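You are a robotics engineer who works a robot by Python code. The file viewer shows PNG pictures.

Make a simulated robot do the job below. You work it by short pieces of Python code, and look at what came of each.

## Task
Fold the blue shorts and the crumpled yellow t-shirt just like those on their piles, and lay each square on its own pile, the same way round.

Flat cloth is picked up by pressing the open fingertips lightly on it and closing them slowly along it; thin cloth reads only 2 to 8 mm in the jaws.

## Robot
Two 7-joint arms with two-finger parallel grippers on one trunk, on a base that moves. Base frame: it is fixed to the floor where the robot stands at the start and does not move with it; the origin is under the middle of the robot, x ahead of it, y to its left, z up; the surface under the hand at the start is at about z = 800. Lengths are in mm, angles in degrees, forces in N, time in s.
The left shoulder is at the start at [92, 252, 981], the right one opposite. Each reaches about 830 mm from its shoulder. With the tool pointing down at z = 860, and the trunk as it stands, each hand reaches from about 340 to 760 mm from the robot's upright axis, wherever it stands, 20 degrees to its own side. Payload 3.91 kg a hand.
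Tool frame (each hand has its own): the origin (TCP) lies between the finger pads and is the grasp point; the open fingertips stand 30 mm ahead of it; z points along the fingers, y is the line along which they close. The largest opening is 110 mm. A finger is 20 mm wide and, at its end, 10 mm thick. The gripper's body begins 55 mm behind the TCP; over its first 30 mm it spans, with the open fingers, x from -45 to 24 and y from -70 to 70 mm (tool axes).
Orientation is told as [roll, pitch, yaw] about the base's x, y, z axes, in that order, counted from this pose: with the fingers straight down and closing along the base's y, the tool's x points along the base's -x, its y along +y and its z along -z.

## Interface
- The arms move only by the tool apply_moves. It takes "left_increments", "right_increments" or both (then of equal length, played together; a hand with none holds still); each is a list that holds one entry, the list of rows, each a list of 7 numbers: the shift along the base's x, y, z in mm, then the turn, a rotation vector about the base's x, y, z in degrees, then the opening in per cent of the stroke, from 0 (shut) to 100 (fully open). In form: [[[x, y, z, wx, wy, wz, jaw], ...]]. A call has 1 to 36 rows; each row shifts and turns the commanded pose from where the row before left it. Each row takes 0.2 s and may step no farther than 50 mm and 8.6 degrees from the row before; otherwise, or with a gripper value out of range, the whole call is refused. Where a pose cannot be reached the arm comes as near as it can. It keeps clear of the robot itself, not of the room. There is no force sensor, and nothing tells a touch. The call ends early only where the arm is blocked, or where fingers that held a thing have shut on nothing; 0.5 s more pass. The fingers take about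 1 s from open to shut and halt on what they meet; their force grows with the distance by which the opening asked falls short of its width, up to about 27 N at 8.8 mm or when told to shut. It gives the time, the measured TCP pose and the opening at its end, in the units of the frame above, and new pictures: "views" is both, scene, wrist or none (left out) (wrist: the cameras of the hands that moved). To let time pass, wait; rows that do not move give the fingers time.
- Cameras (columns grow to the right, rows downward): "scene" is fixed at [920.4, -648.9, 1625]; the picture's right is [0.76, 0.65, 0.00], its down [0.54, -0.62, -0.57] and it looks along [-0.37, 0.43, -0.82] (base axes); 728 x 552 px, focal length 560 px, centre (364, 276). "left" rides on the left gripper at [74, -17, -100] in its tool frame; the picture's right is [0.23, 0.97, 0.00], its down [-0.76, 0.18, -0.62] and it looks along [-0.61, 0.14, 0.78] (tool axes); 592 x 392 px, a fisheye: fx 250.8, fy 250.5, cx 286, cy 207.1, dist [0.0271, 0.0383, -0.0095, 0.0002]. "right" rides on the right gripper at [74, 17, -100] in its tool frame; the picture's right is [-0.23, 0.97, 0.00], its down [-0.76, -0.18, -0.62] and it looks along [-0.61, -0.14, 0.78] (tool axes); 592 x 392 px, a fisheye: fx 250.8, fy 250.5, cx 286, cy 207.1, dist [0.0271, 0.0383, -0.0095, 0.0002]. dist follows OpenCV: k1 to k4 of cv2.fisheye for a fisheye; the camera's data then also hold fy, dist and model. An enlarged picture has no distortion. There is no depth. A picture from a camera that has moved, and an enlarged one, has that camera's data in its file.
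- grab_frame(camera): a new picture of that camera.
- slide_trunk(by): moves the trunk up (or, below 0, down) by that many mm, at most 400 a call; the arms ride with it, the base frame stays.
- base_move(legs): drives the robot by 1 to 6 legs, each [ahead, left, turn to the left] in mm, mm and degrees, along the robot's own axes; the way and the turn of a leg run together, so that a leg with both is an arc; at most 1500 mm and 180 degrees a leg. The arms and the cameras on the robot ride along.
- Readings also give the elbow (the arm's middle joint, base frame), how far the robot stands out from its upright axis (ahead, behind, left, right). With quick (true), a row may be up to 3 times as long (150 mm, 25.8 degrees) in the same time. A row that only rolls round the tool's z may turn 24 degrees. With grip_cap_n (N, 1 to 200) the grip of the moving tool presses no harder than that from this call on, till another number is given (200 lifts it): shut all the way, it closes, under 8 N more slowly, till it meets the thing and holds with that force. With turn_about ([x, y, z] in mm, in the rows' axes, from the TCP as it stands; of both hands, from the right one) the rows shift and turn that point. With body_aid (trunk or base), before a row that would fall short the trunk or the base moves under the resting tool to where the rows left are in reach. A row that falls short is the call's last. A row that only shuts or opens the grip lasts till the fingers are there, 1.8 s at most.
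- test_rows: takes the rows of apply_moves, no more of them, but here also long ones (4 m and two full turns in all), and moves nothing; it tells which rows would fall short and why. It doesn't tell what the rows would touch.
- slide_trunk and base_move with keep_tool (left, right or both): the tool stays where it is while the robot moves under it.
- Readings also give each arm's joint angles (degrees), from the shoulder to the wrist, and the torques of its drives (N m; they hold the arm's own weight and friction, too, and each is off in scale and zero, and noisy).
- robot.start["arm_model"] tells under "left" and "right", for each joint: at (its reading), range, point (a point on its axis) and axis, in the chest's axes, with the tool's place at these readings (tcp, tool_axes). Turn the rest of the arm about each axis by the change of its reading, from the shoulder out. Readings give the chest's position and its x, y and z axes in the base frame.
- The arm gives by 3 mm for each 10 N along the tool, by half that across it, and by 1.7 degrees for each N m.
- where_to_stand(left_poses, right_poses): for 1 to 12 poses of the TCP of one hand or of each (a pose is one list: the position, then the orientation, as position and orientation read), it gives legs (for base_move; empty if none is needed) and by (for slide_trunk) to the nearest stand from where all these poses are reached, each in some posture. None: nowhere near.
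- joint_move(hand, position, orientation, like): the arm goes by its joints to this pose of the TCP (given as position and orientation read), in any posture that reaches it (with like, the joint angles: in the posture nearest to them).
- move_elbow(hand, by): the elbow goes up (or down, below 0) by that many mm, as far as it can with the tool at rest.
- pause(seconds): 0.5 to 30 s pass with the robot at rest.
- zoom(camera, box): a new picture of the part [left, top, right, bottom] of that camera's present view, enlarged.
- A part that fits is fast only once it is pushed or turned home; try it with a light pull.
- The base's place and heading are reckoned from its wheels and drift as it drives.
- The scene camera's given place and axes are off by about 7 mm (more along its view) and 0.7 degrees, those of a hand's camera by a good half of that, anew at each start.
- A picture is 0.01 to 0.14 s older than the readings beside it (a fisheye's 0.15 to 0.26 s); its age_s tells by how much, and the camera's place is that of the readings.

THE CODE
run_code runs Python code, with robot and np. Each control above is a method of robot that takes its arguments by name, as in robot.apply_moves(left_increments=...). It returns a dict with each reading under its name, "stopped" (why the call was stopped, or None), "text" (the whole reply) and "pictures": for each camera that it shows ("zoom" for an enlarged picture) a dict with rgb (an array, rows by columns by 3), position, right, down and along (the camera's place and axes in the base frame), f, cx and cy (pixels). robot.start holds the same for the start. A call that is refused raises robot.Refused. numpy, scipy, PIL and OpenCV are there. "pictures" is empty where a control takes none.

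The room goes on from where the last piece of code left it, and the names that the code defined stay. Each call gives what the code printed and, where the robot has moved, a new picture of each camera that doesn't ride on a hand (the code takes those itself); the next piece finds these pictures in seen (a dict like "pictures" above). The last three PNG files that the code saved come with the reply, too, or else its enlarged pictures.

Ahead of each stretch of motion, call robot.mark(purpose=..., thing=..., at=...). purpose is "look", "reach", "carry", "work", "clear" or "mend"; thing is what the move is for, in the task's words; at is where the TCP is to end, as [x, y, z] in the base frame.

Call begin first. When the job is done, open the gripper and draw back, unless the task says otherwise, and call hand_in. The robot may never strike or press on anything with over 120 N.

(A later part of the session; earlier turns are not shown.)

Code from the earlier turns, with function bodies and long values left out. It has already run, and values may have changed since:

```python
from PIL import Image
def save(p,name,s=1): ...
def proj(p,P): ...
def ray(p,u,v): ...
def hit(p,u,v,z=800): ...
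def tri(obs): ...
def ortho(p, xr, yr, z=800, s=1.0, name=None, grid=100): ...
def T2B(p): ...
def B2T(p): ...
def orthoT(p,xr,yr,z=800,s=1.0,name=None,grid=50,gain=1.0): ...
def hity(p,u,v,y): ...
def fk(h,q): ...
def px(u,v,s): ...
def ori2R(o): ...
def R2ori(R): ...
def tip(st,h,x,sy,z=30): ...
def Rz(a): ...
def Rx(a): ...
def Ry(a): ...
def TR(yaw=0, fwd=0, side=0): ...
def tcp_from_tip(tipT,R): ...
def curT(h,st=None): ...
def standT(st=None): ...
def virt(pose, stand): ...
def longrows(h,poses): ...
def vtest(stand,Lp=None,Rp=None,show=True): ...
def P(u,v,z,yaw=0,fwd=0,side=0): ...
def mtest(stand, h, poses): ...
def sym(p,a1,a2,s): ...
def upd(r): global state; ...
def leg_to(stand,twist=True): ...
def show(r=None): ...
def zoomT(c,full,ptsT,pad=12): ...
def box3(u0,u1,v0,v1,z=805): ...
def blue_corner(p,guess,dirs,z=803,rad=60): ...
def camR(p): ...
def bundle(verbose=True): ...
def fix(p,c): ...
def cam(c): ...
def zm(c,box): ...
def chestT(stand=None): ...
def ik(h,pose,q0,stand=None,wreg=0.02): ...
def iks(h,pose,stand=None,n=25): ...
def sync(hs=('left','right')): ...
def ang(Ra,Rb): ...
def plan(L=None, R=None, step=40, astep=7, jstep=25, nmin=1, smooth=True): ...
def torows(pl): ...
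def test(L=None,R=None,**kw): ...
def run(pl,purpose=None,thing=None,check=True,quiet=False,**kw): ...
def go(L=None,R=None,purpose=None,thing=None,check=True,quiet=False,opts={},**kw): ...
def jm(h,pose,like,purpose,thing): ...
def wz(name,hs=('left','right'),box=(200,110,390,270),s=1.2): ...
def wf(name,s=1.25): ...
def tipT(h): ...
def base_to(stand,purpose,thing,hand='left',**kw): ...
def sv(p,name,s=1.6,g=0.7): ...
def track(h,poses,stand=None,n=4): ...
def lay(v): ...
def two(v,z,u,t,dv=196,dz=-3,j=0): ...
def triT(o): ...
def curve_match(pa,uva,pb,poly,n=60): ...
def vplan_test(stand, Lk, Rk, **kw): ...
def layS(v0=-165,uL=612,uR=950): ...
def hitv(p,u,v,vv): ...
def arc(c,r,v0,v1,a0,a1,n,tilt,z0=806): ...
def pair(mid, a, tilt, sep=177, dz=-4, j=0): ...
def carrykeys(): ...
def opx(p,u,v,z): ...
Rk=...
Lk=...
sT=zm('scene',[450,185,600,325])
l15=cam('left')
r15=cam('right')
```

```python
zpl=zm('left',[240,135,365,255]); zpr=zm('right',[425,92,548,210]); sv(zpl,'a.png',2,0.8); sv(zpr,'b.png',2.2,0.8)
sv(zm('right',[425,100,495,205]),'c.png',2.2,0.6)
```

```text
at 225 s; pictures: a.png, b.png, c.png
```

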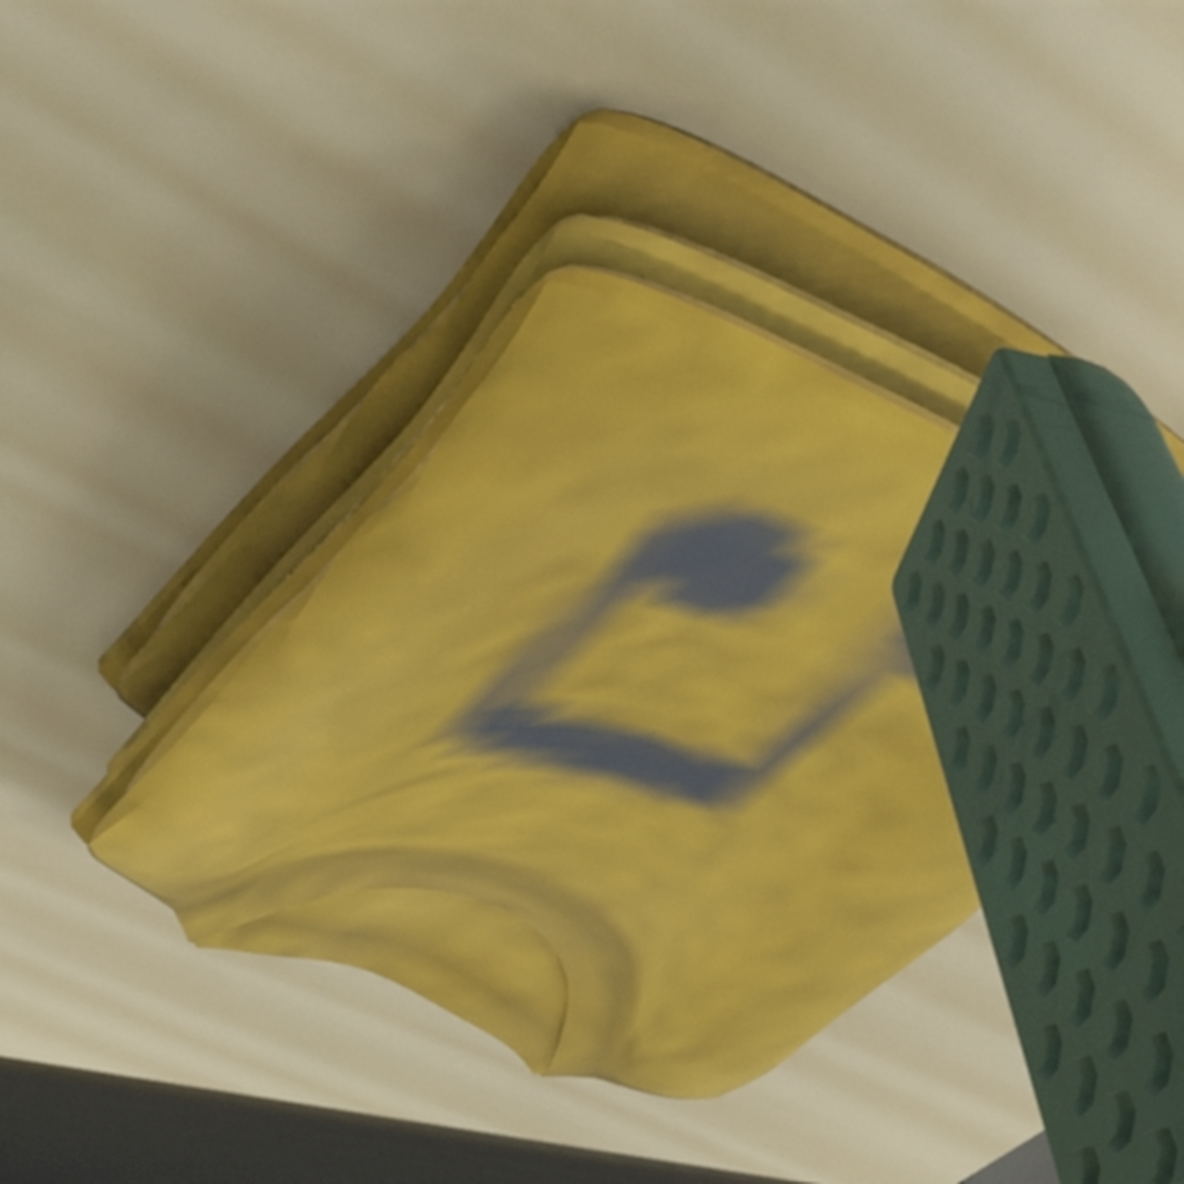

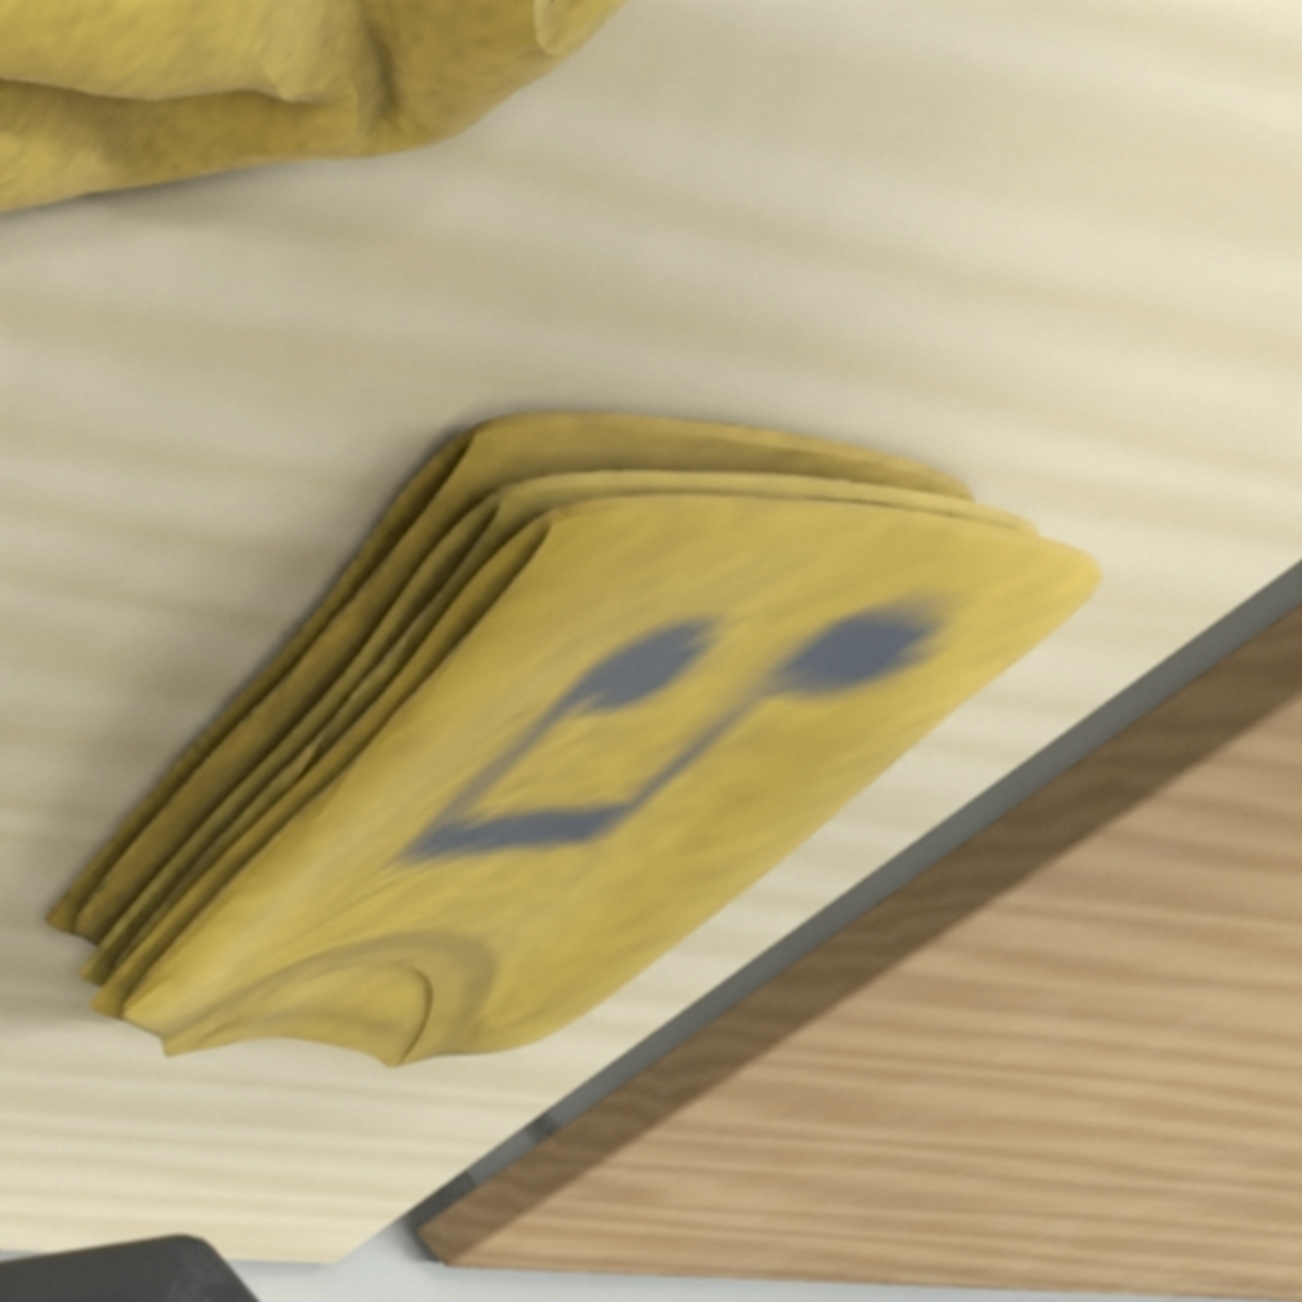

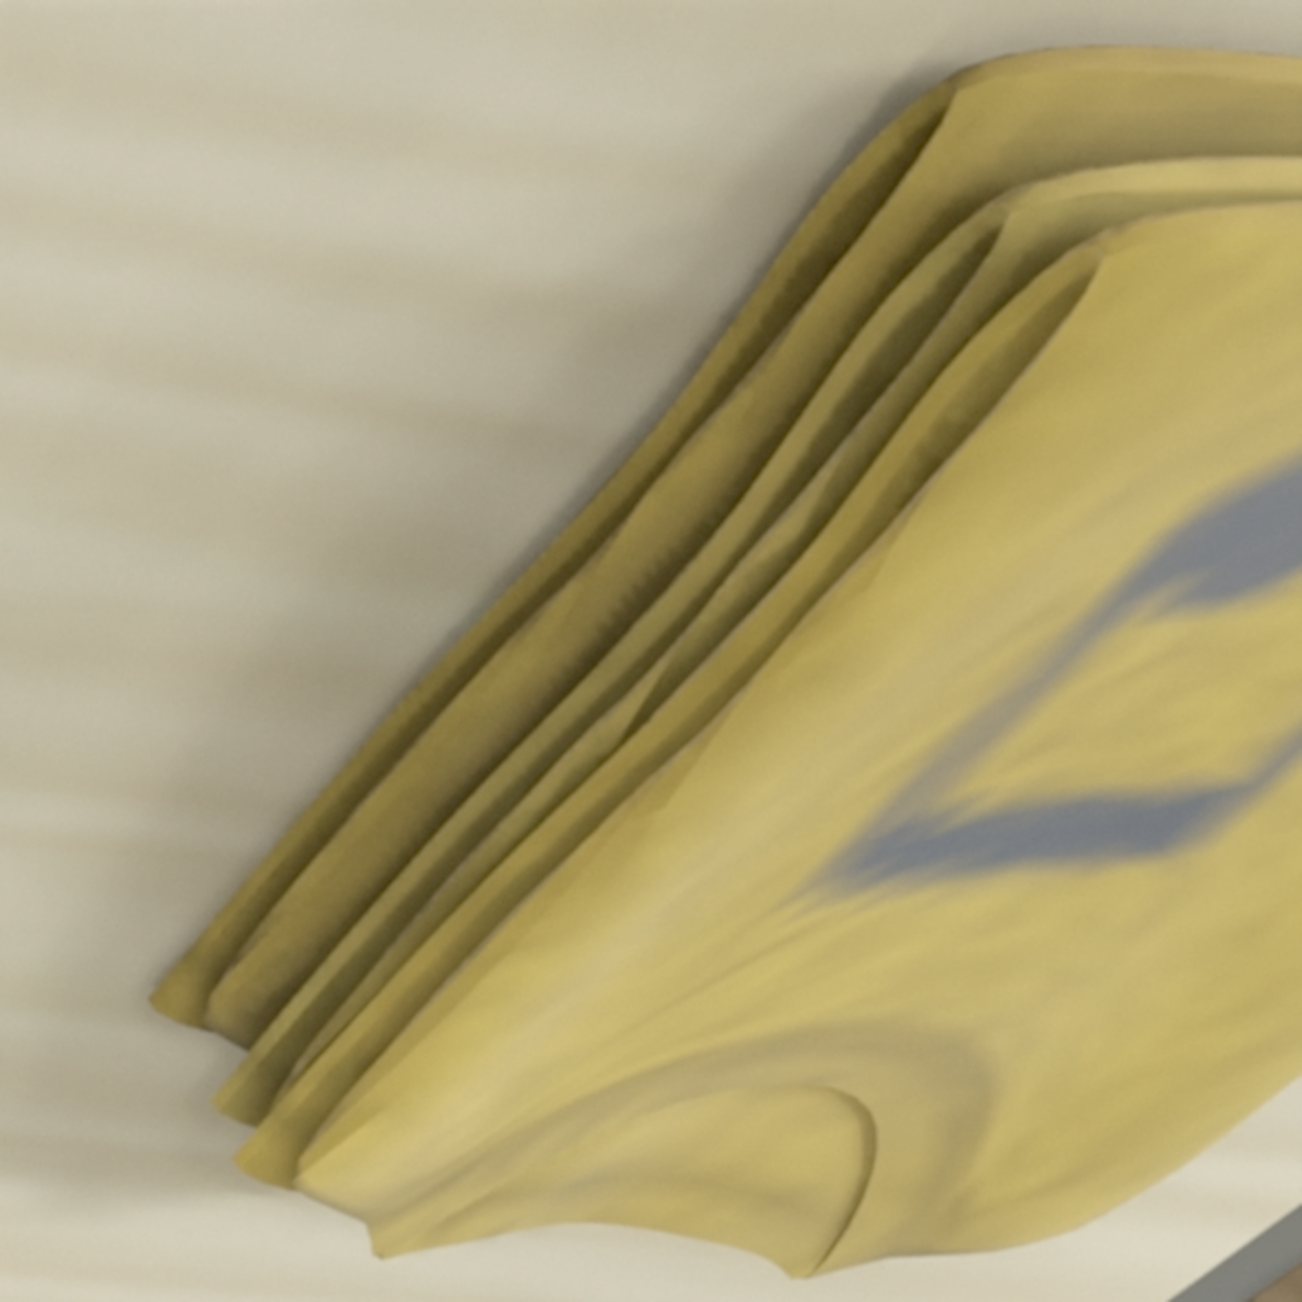

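```python
for nm,a1,a2 in(('collar R',(192,943),(168,1055)),('collar L',(541,1074),(393,1066)),('shoulder R',(88,848),(125,1015)),('near R',(552,268),(552,515)),('note',(720,560),(645,665)),('beam L',(722,795),(612,828)),('hem R top',(72,822),(91,1003)),('bottom far R',(98,665),(46,918)),('bottom near R',(580,115),(472,432))):
    print(nm,triT([(zpl,*px(*a1,2)),(zpr,*px(*a2,2.2))]))
Image.fromarray(np.hstack([orthoT(x,(780,1080),(320,600),z=857,s=2.5,grid=20) for x in(zpl,zpr)])).save('a.png')
sv(zm('left',[140,0,335,100]),'b.png',2,0.8); sv(zm('right',[325,0,505,70]),'c.png',2,0.8)
```

```text
collar R (array([1040.9,  407.4,  852.2]), array([3.8, 3.8]))
collar L (array([1041.8,  509.9,  849.5]), array([3.6, 3.6]))
shoulder R (array([1015.7,  368. ,  858.1]), array([3.5, 3.5]))
near R (array([829.8, 364.6, 855. ]), array([1.2, 1.2]))
note (array([865.9, 429.5, 857.6]), array([1.7, 1.7]))
beam L (array([918. , 470.9, 860.7]), array([2.1, 2.1]))
hem R top (array([1022.6,  365.4,  846. ]), array([4.5, 4.5]))
bottom far R (array([1014.3,  361.6,  805.2]), array([4.3, 4.3]))
bottom near R (array([823.5, 366.1, 814.6]), array([1.4, 1.4]))
at 225 s; pictures: a.png, b.png, c.png
```

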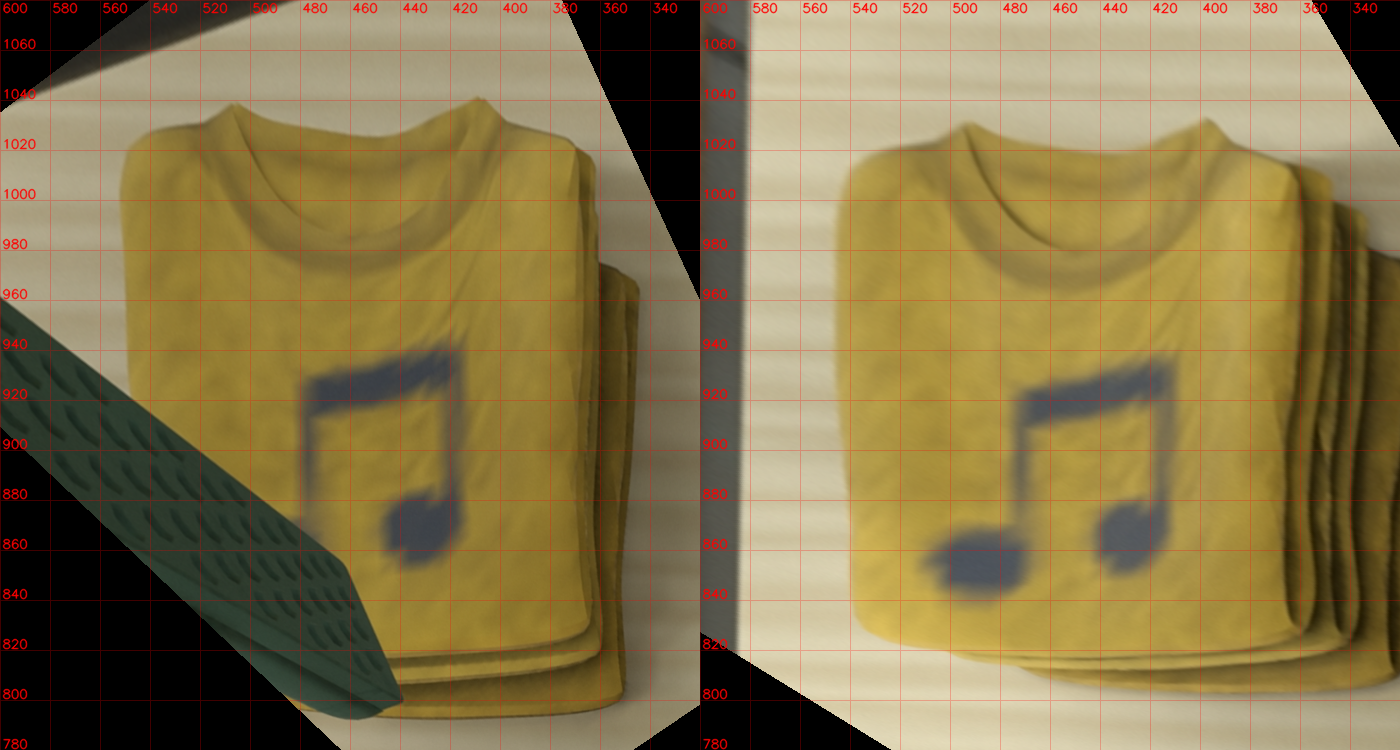

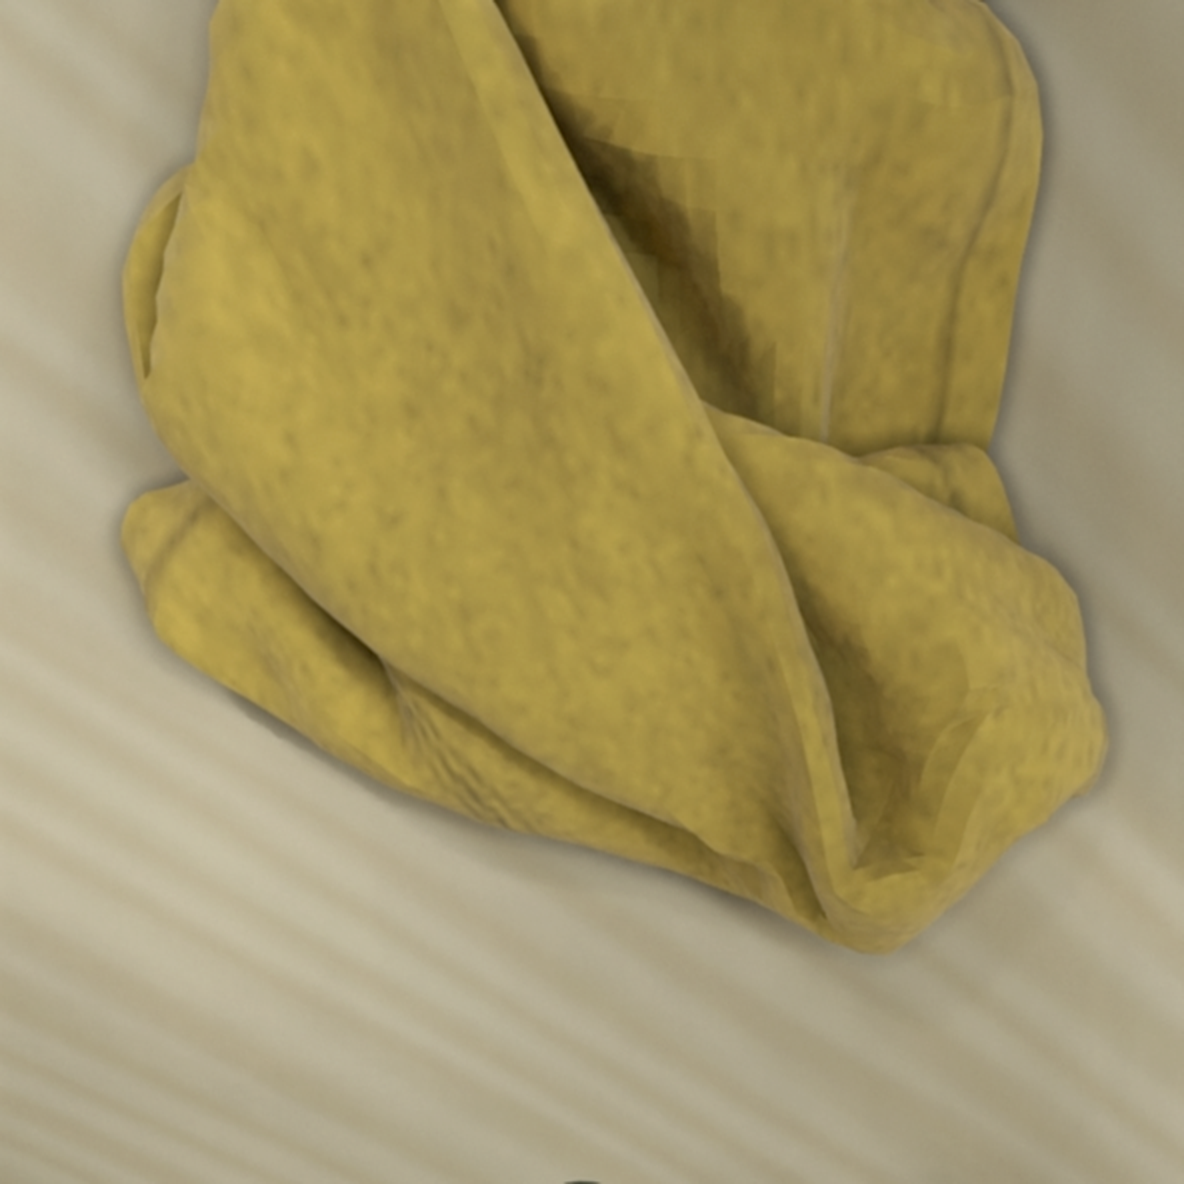

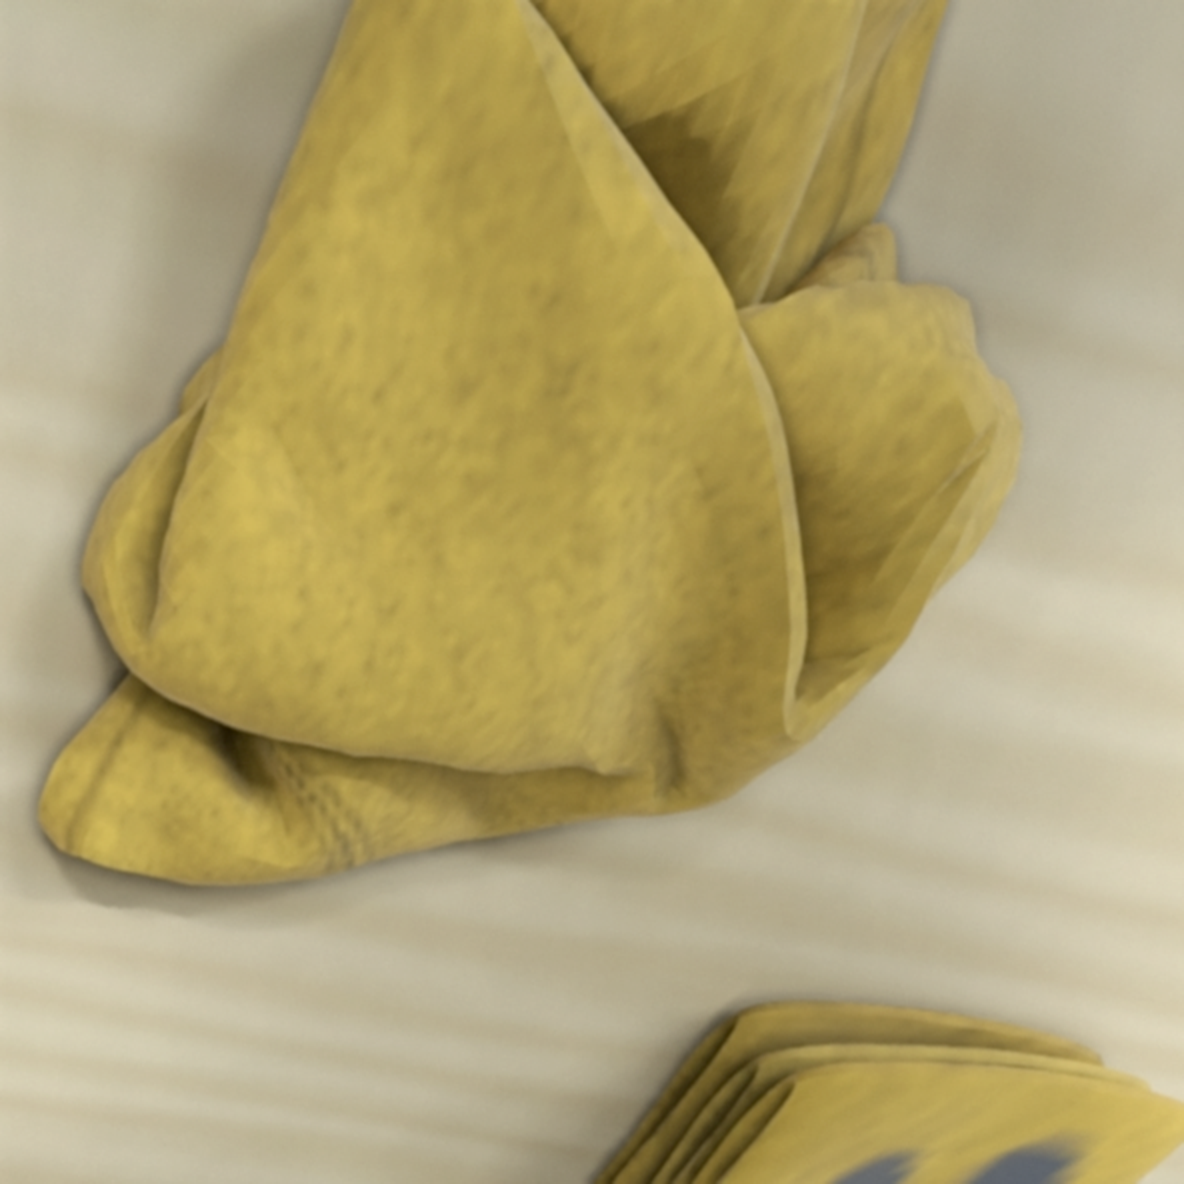

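```python
show()
```

```text
t 224.8 stopped None stand [2.292e+02 1.062e+02 1.000e-01] chest [279.9, 50.0, 1177.7]
left tip [ 714.1  275.9 1061.3] ori [ -0.2 -10.   19.6] w 70.4 q [122.5, 38.1, -82.4, 108.8, -88.9, 100.1, -89.8]
right tip [ 829.9   10.4 1060.6] ori [-0.  -9.9 19.5] w 70.4 q [123.9, 20.7, -87.8, 75.2, 92.3, -90.1, 35.1]
at 225 s; pictures: none, as the robot has not moved
```

```python
S0=cam('scene'); sv(S0,'s0.png',1.6,0.8)
z0=zoomT('scene',S0,box3(570,820,40,350,830)); sv(z0,'z0.png',1.6,0.9)
wf('w0.png')
```

```text
at 225 s; pictures: s0.png, z0.png, w0.png
```

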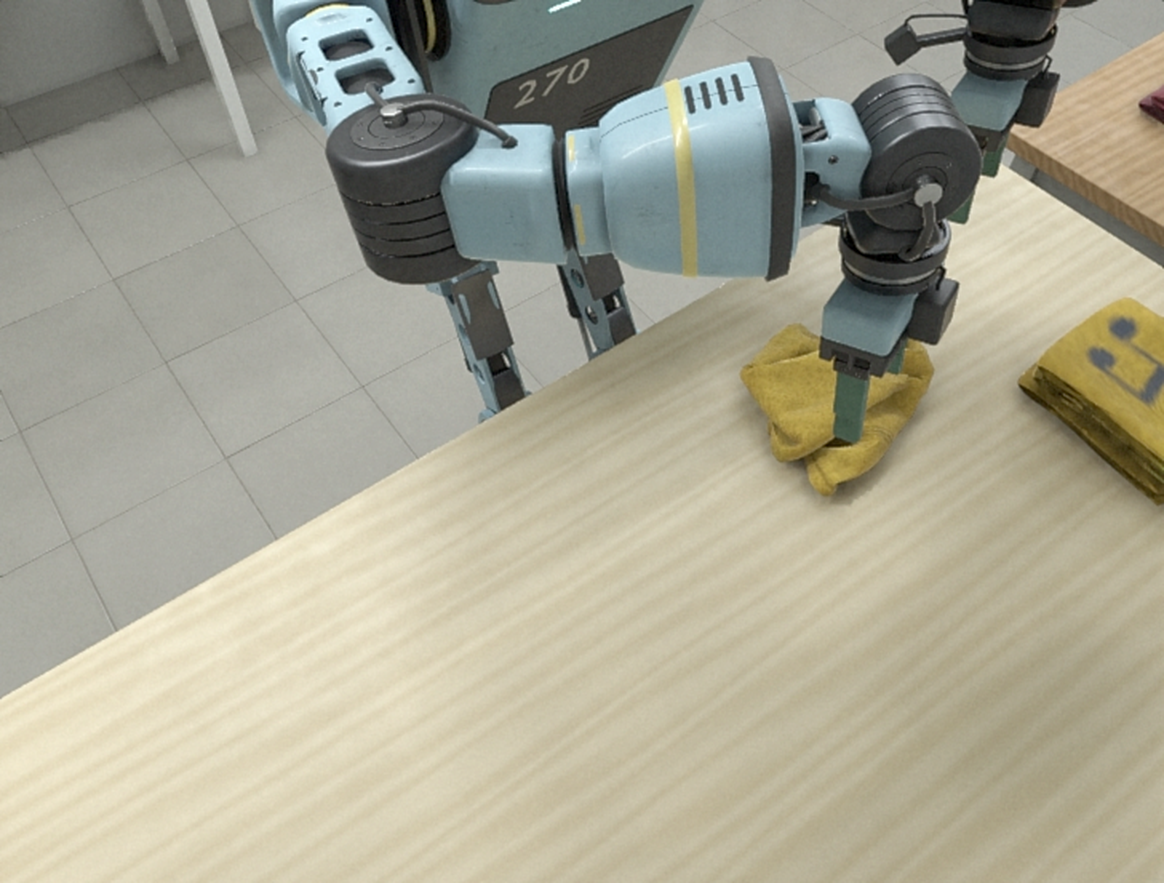

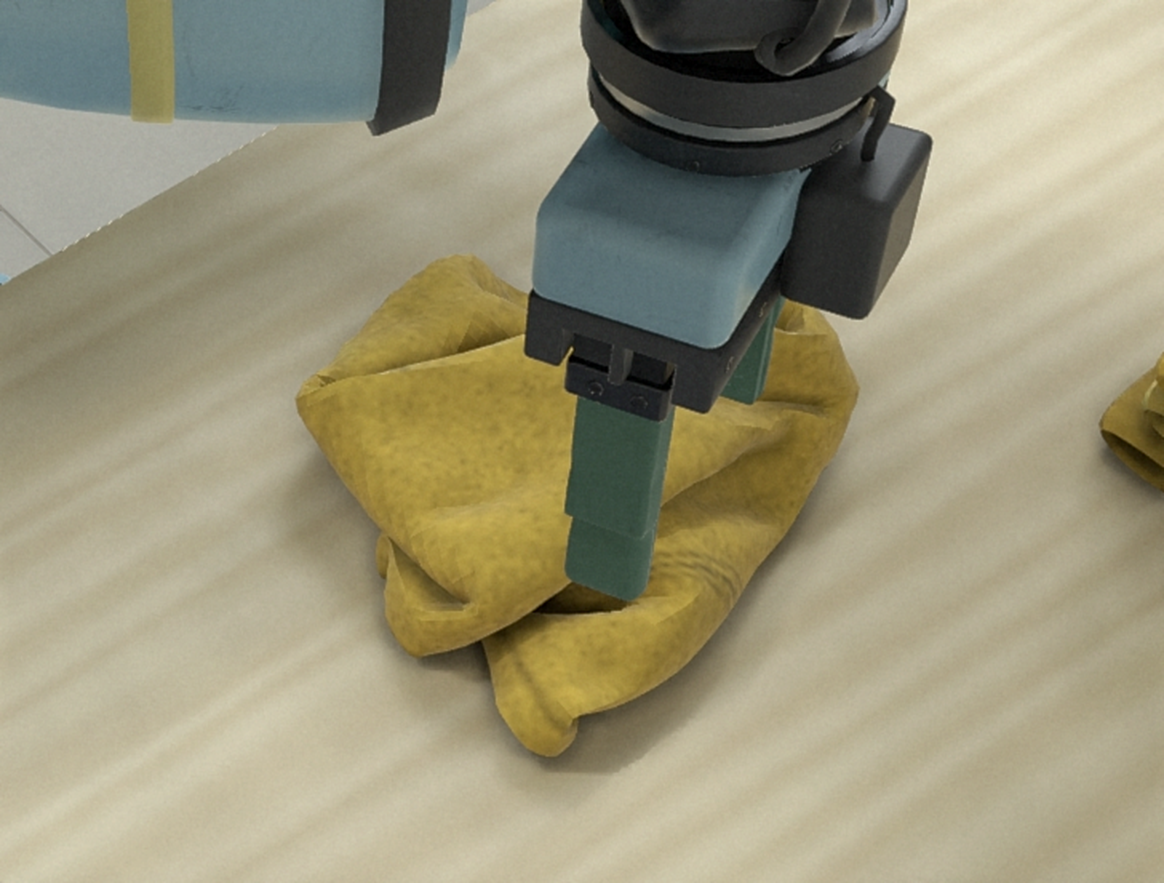

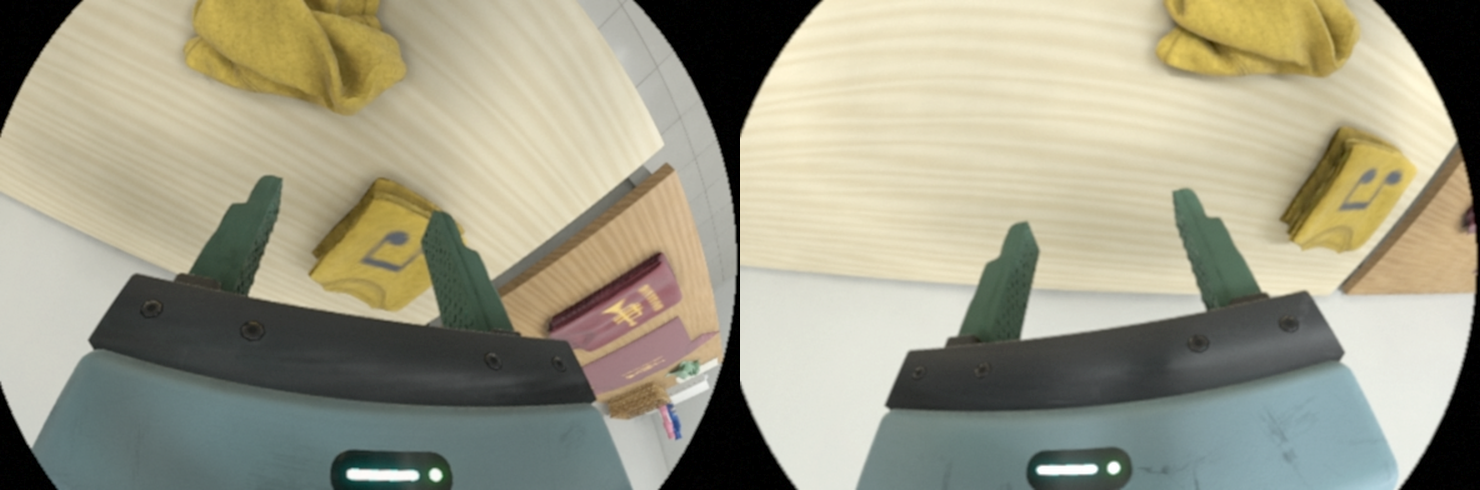

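```python
zl=zm('left',(135,0,345,105)); zr=zm('right',(320,0,510,80))
print(zl['rgb'].shape,zr['rgb'].shape)
def svr(p,name,s=1.6,g=0.8,rot=0):
    im=Image.fromarray((255*(p['rgb']/255.)**g).astype(np.uint8)); im=im.resize((int(im.width*s),int(im.height*s)),Image.LANCZOS)
    if rot: im=im.rotate(rot,expand=True)
    im.save(name)
sv(zl,'zl.png',2.0,1.0); sv(zr,'zr.png',2.0,1.0)
```

```text
(592, 592, 3) (592, 592, 3)
at 225 s; pictures: zl.png, zr.png
```

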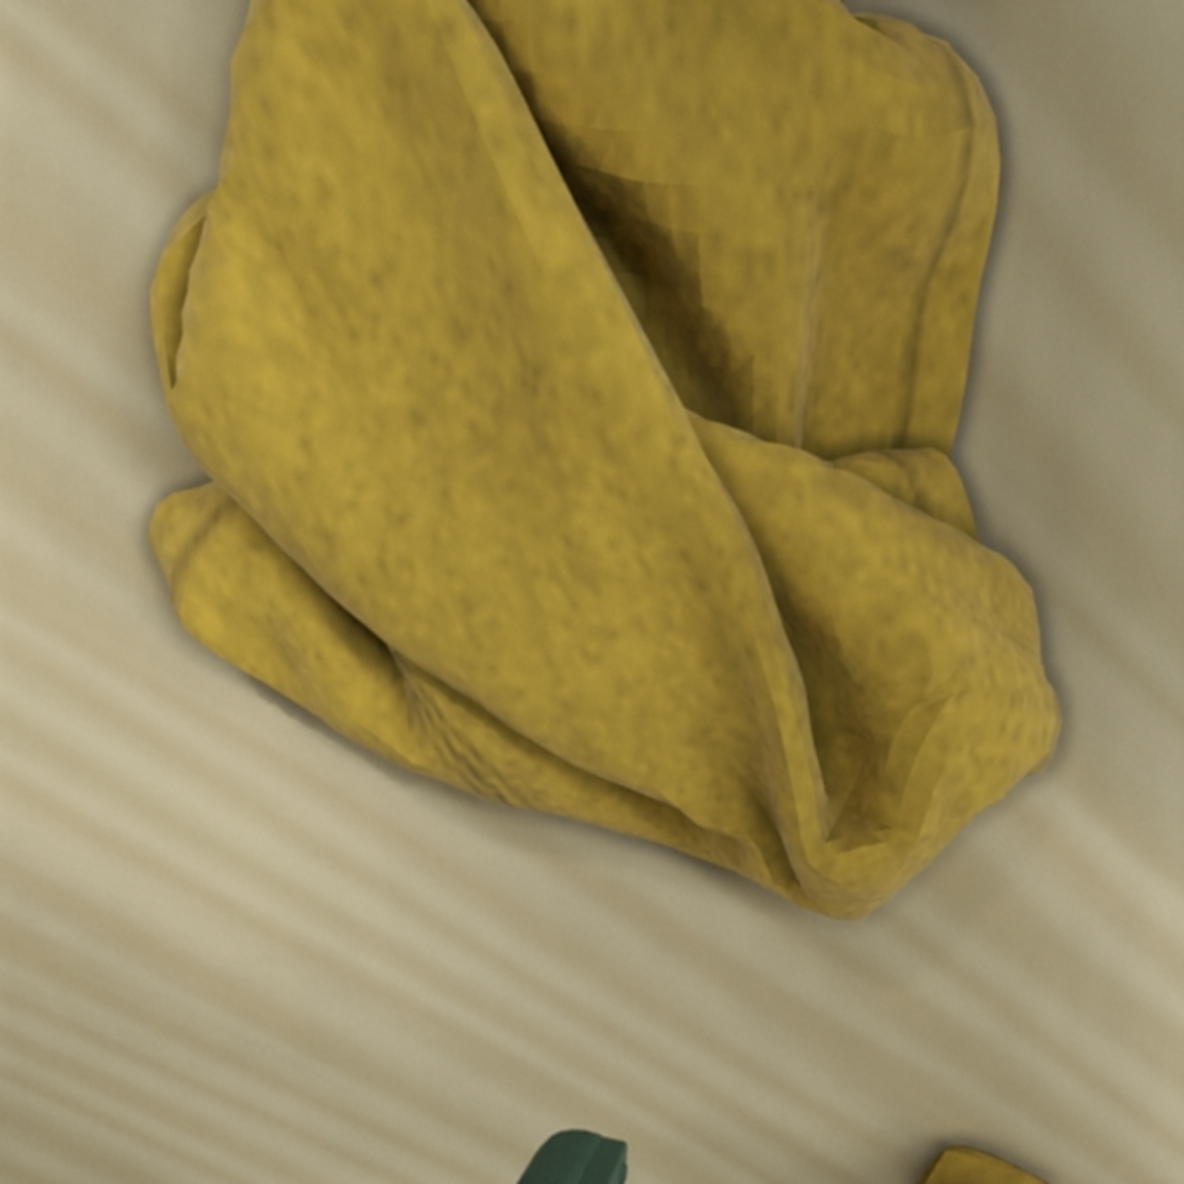

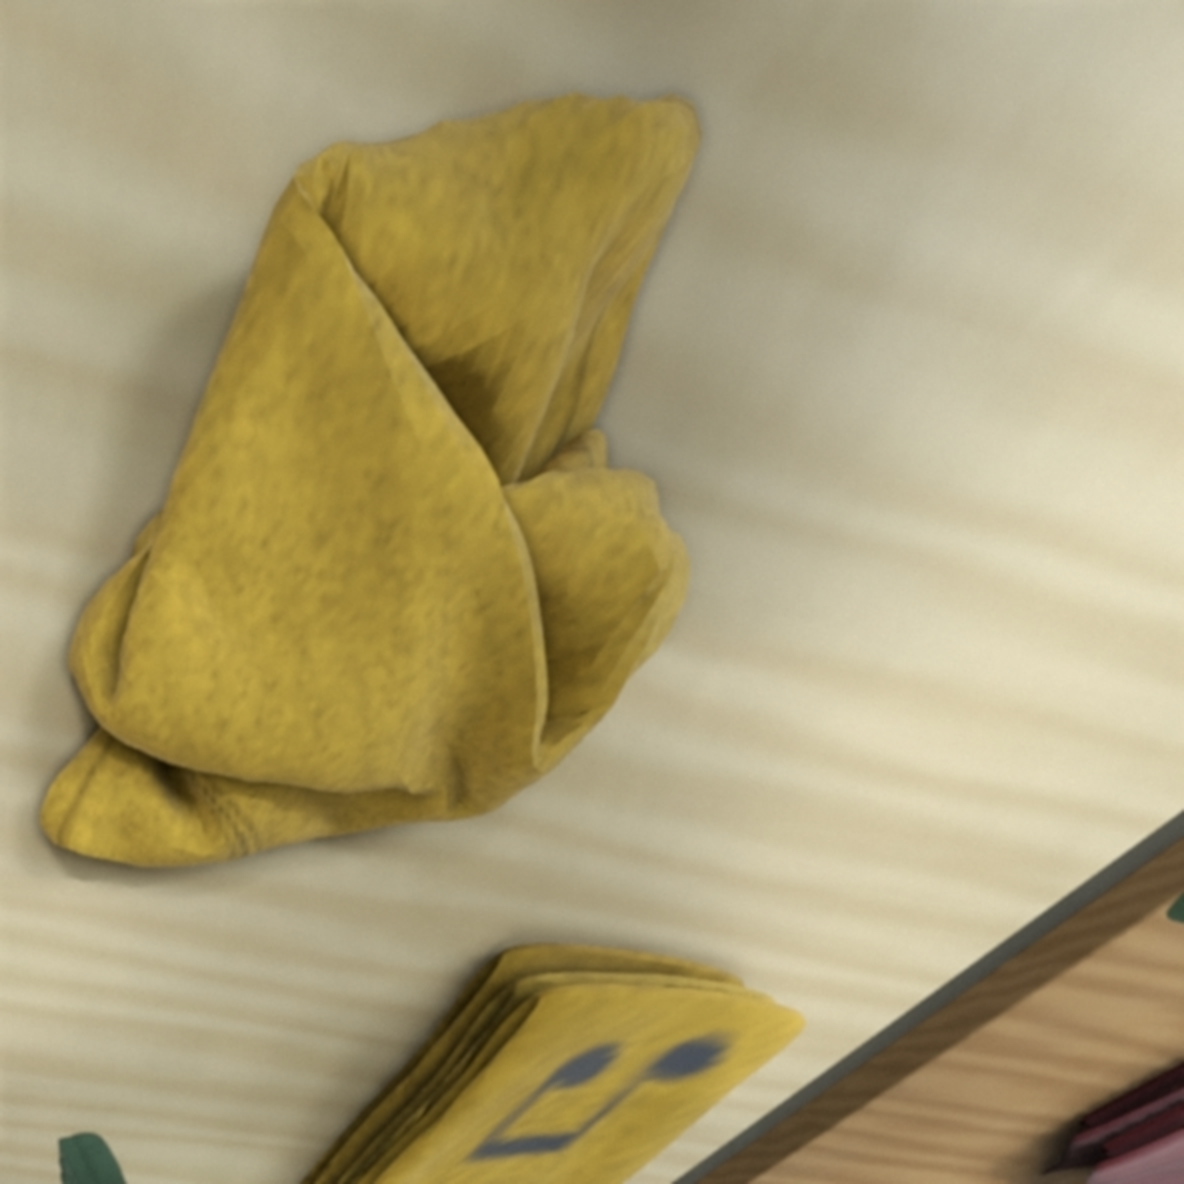

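```python
for nm,(a_,b_) in dict(hemfar=((175,583),(60,843)),hemnear=((222,508),(108,752)),tip=((152,520),(45,805)),pucker=((470,775),(238,835)),bodycorner=((174,388),(112,708)),ridge_end=((830,840),(540,765)),cross=((686,408),(502,486)),hem2=((935,452),(597,432)),hemcross=((905,447),(562,448))).items():
    print(nm,triT([(zl,*px(*a_,2)),(zr,*px(*b_,2))]))
orthoT(zr,(560,840),(30,360),z=815,s=3,name='o1.png',grid=20)
orthoT(zl,(560,840),(30,360),z=815,s=3,name='o2.png',grid=20)
orthoT(z0,(560,840),(30,360),z=815,s=3,name='o3.png',grid=20)
```

```text
hemfar (array([793.6,  84.5, 826.1]), array([1.4, 1.4]))
hemnear (array([761.5,  95.7, 834.9]), array([3.1, 3.1]))
tip (array([782.5,  75. , 820.6]), array([0.7, 0.7]))
pucker (array([783.7, 167.3, 839.7]), array([3.6, 3.6]))
bodycorner (array([744.1,  88.1, 844.3]), array([0.3, 0.3]))
ridge_end (array([738.1, 264. , 865.7]), array([2.9, 2.9]))
cross (array([678.7, 192.3, 862.4]), array([0.3, 0.3]))
hem2 (array([657.5, 243.8, 819.5]), array([0.6, 0.6]))
hemcross (array([661.2, 237. , 815.4]), array([0.6, 0.6]))
at 225 s; pictures: o1.png, o2.png, o3.png
```

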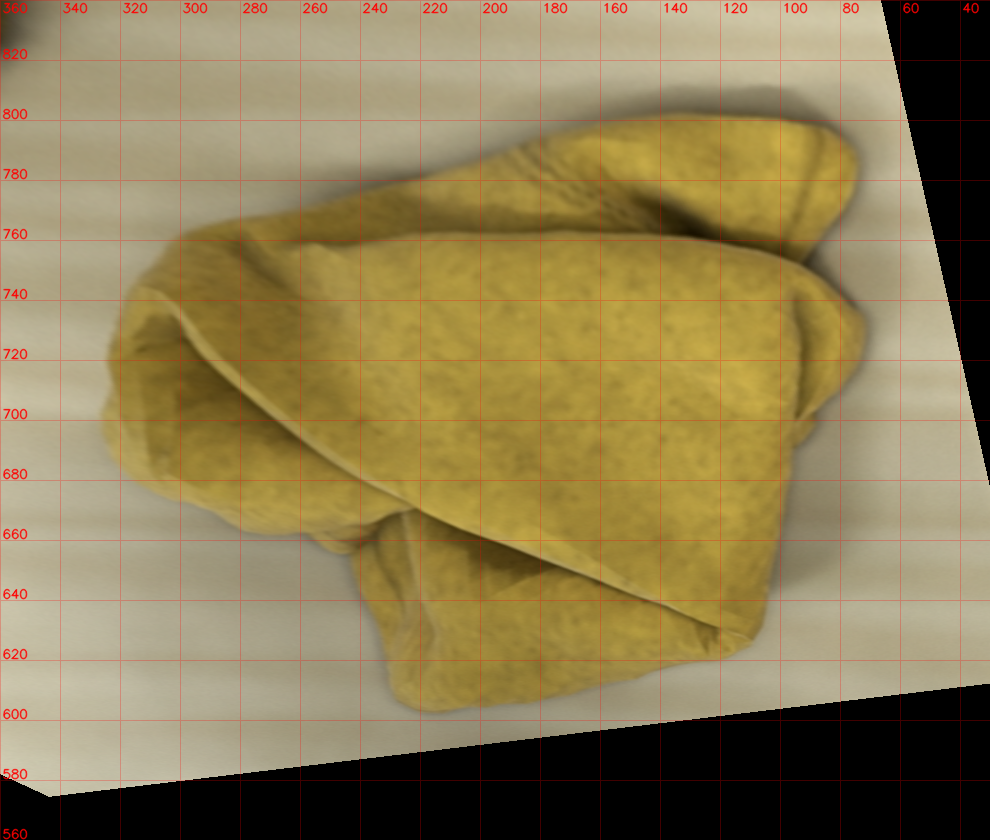

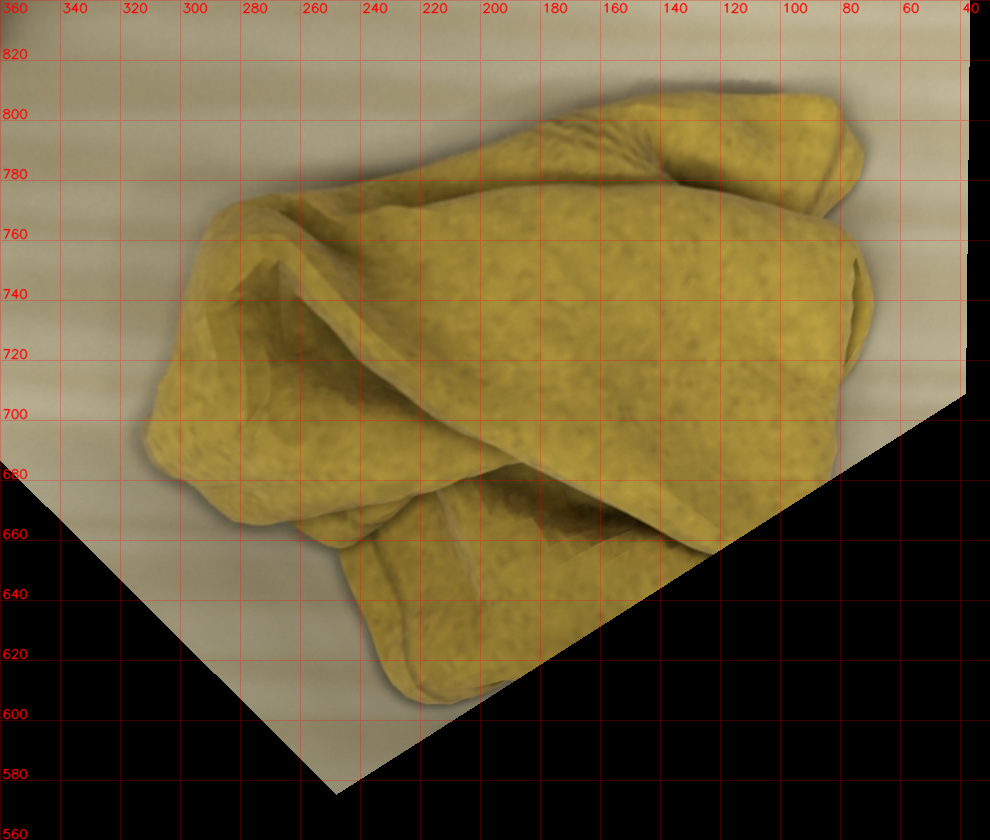

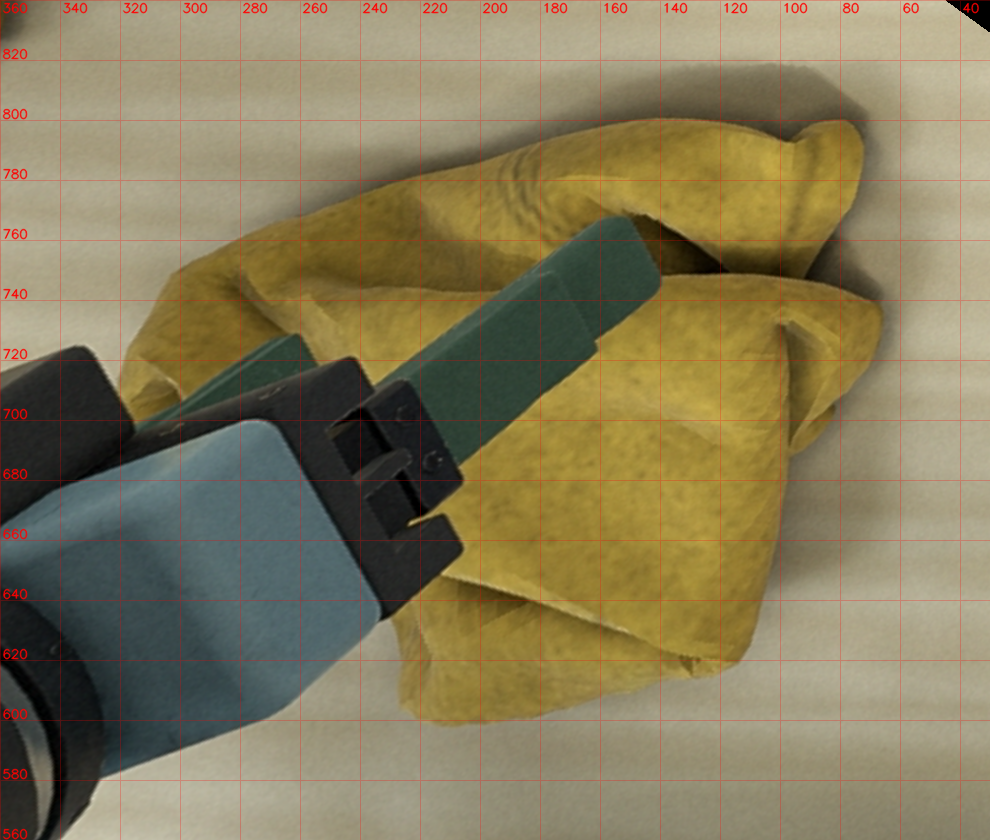

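```python
go(R=[(P(796,85,930,75,2,4),50),(P(792,101,868,90,0,5),44)],purpose='reach',thing='yellow t-shirt (sleeve cuff)',step=35)
zr=zm('right',(176,60,396,280)); sv(zr,'zr.png',1.6,0.9)
z0=zoomT('scene',S0,box3(720,830,50,170,840)); sv(z0,'z0.png',1.3,0.9)
orthoT(zr,(700,840),(40,200),z=830,s=5,name='o1.png',grid=20)
```

```text
227.7 right tip [792.  101.1 867.7] err [ 0.1  0.  -0.3] 0.2 w 44.5 q [106.9, 2.8, -94.4, 57.3, 91.3, -85.4, -35.6] tq [13.97, -0.11, 6.76, 0.17]
at 228 s; pictures: scene, zr.png, z0.png, o1.png
```

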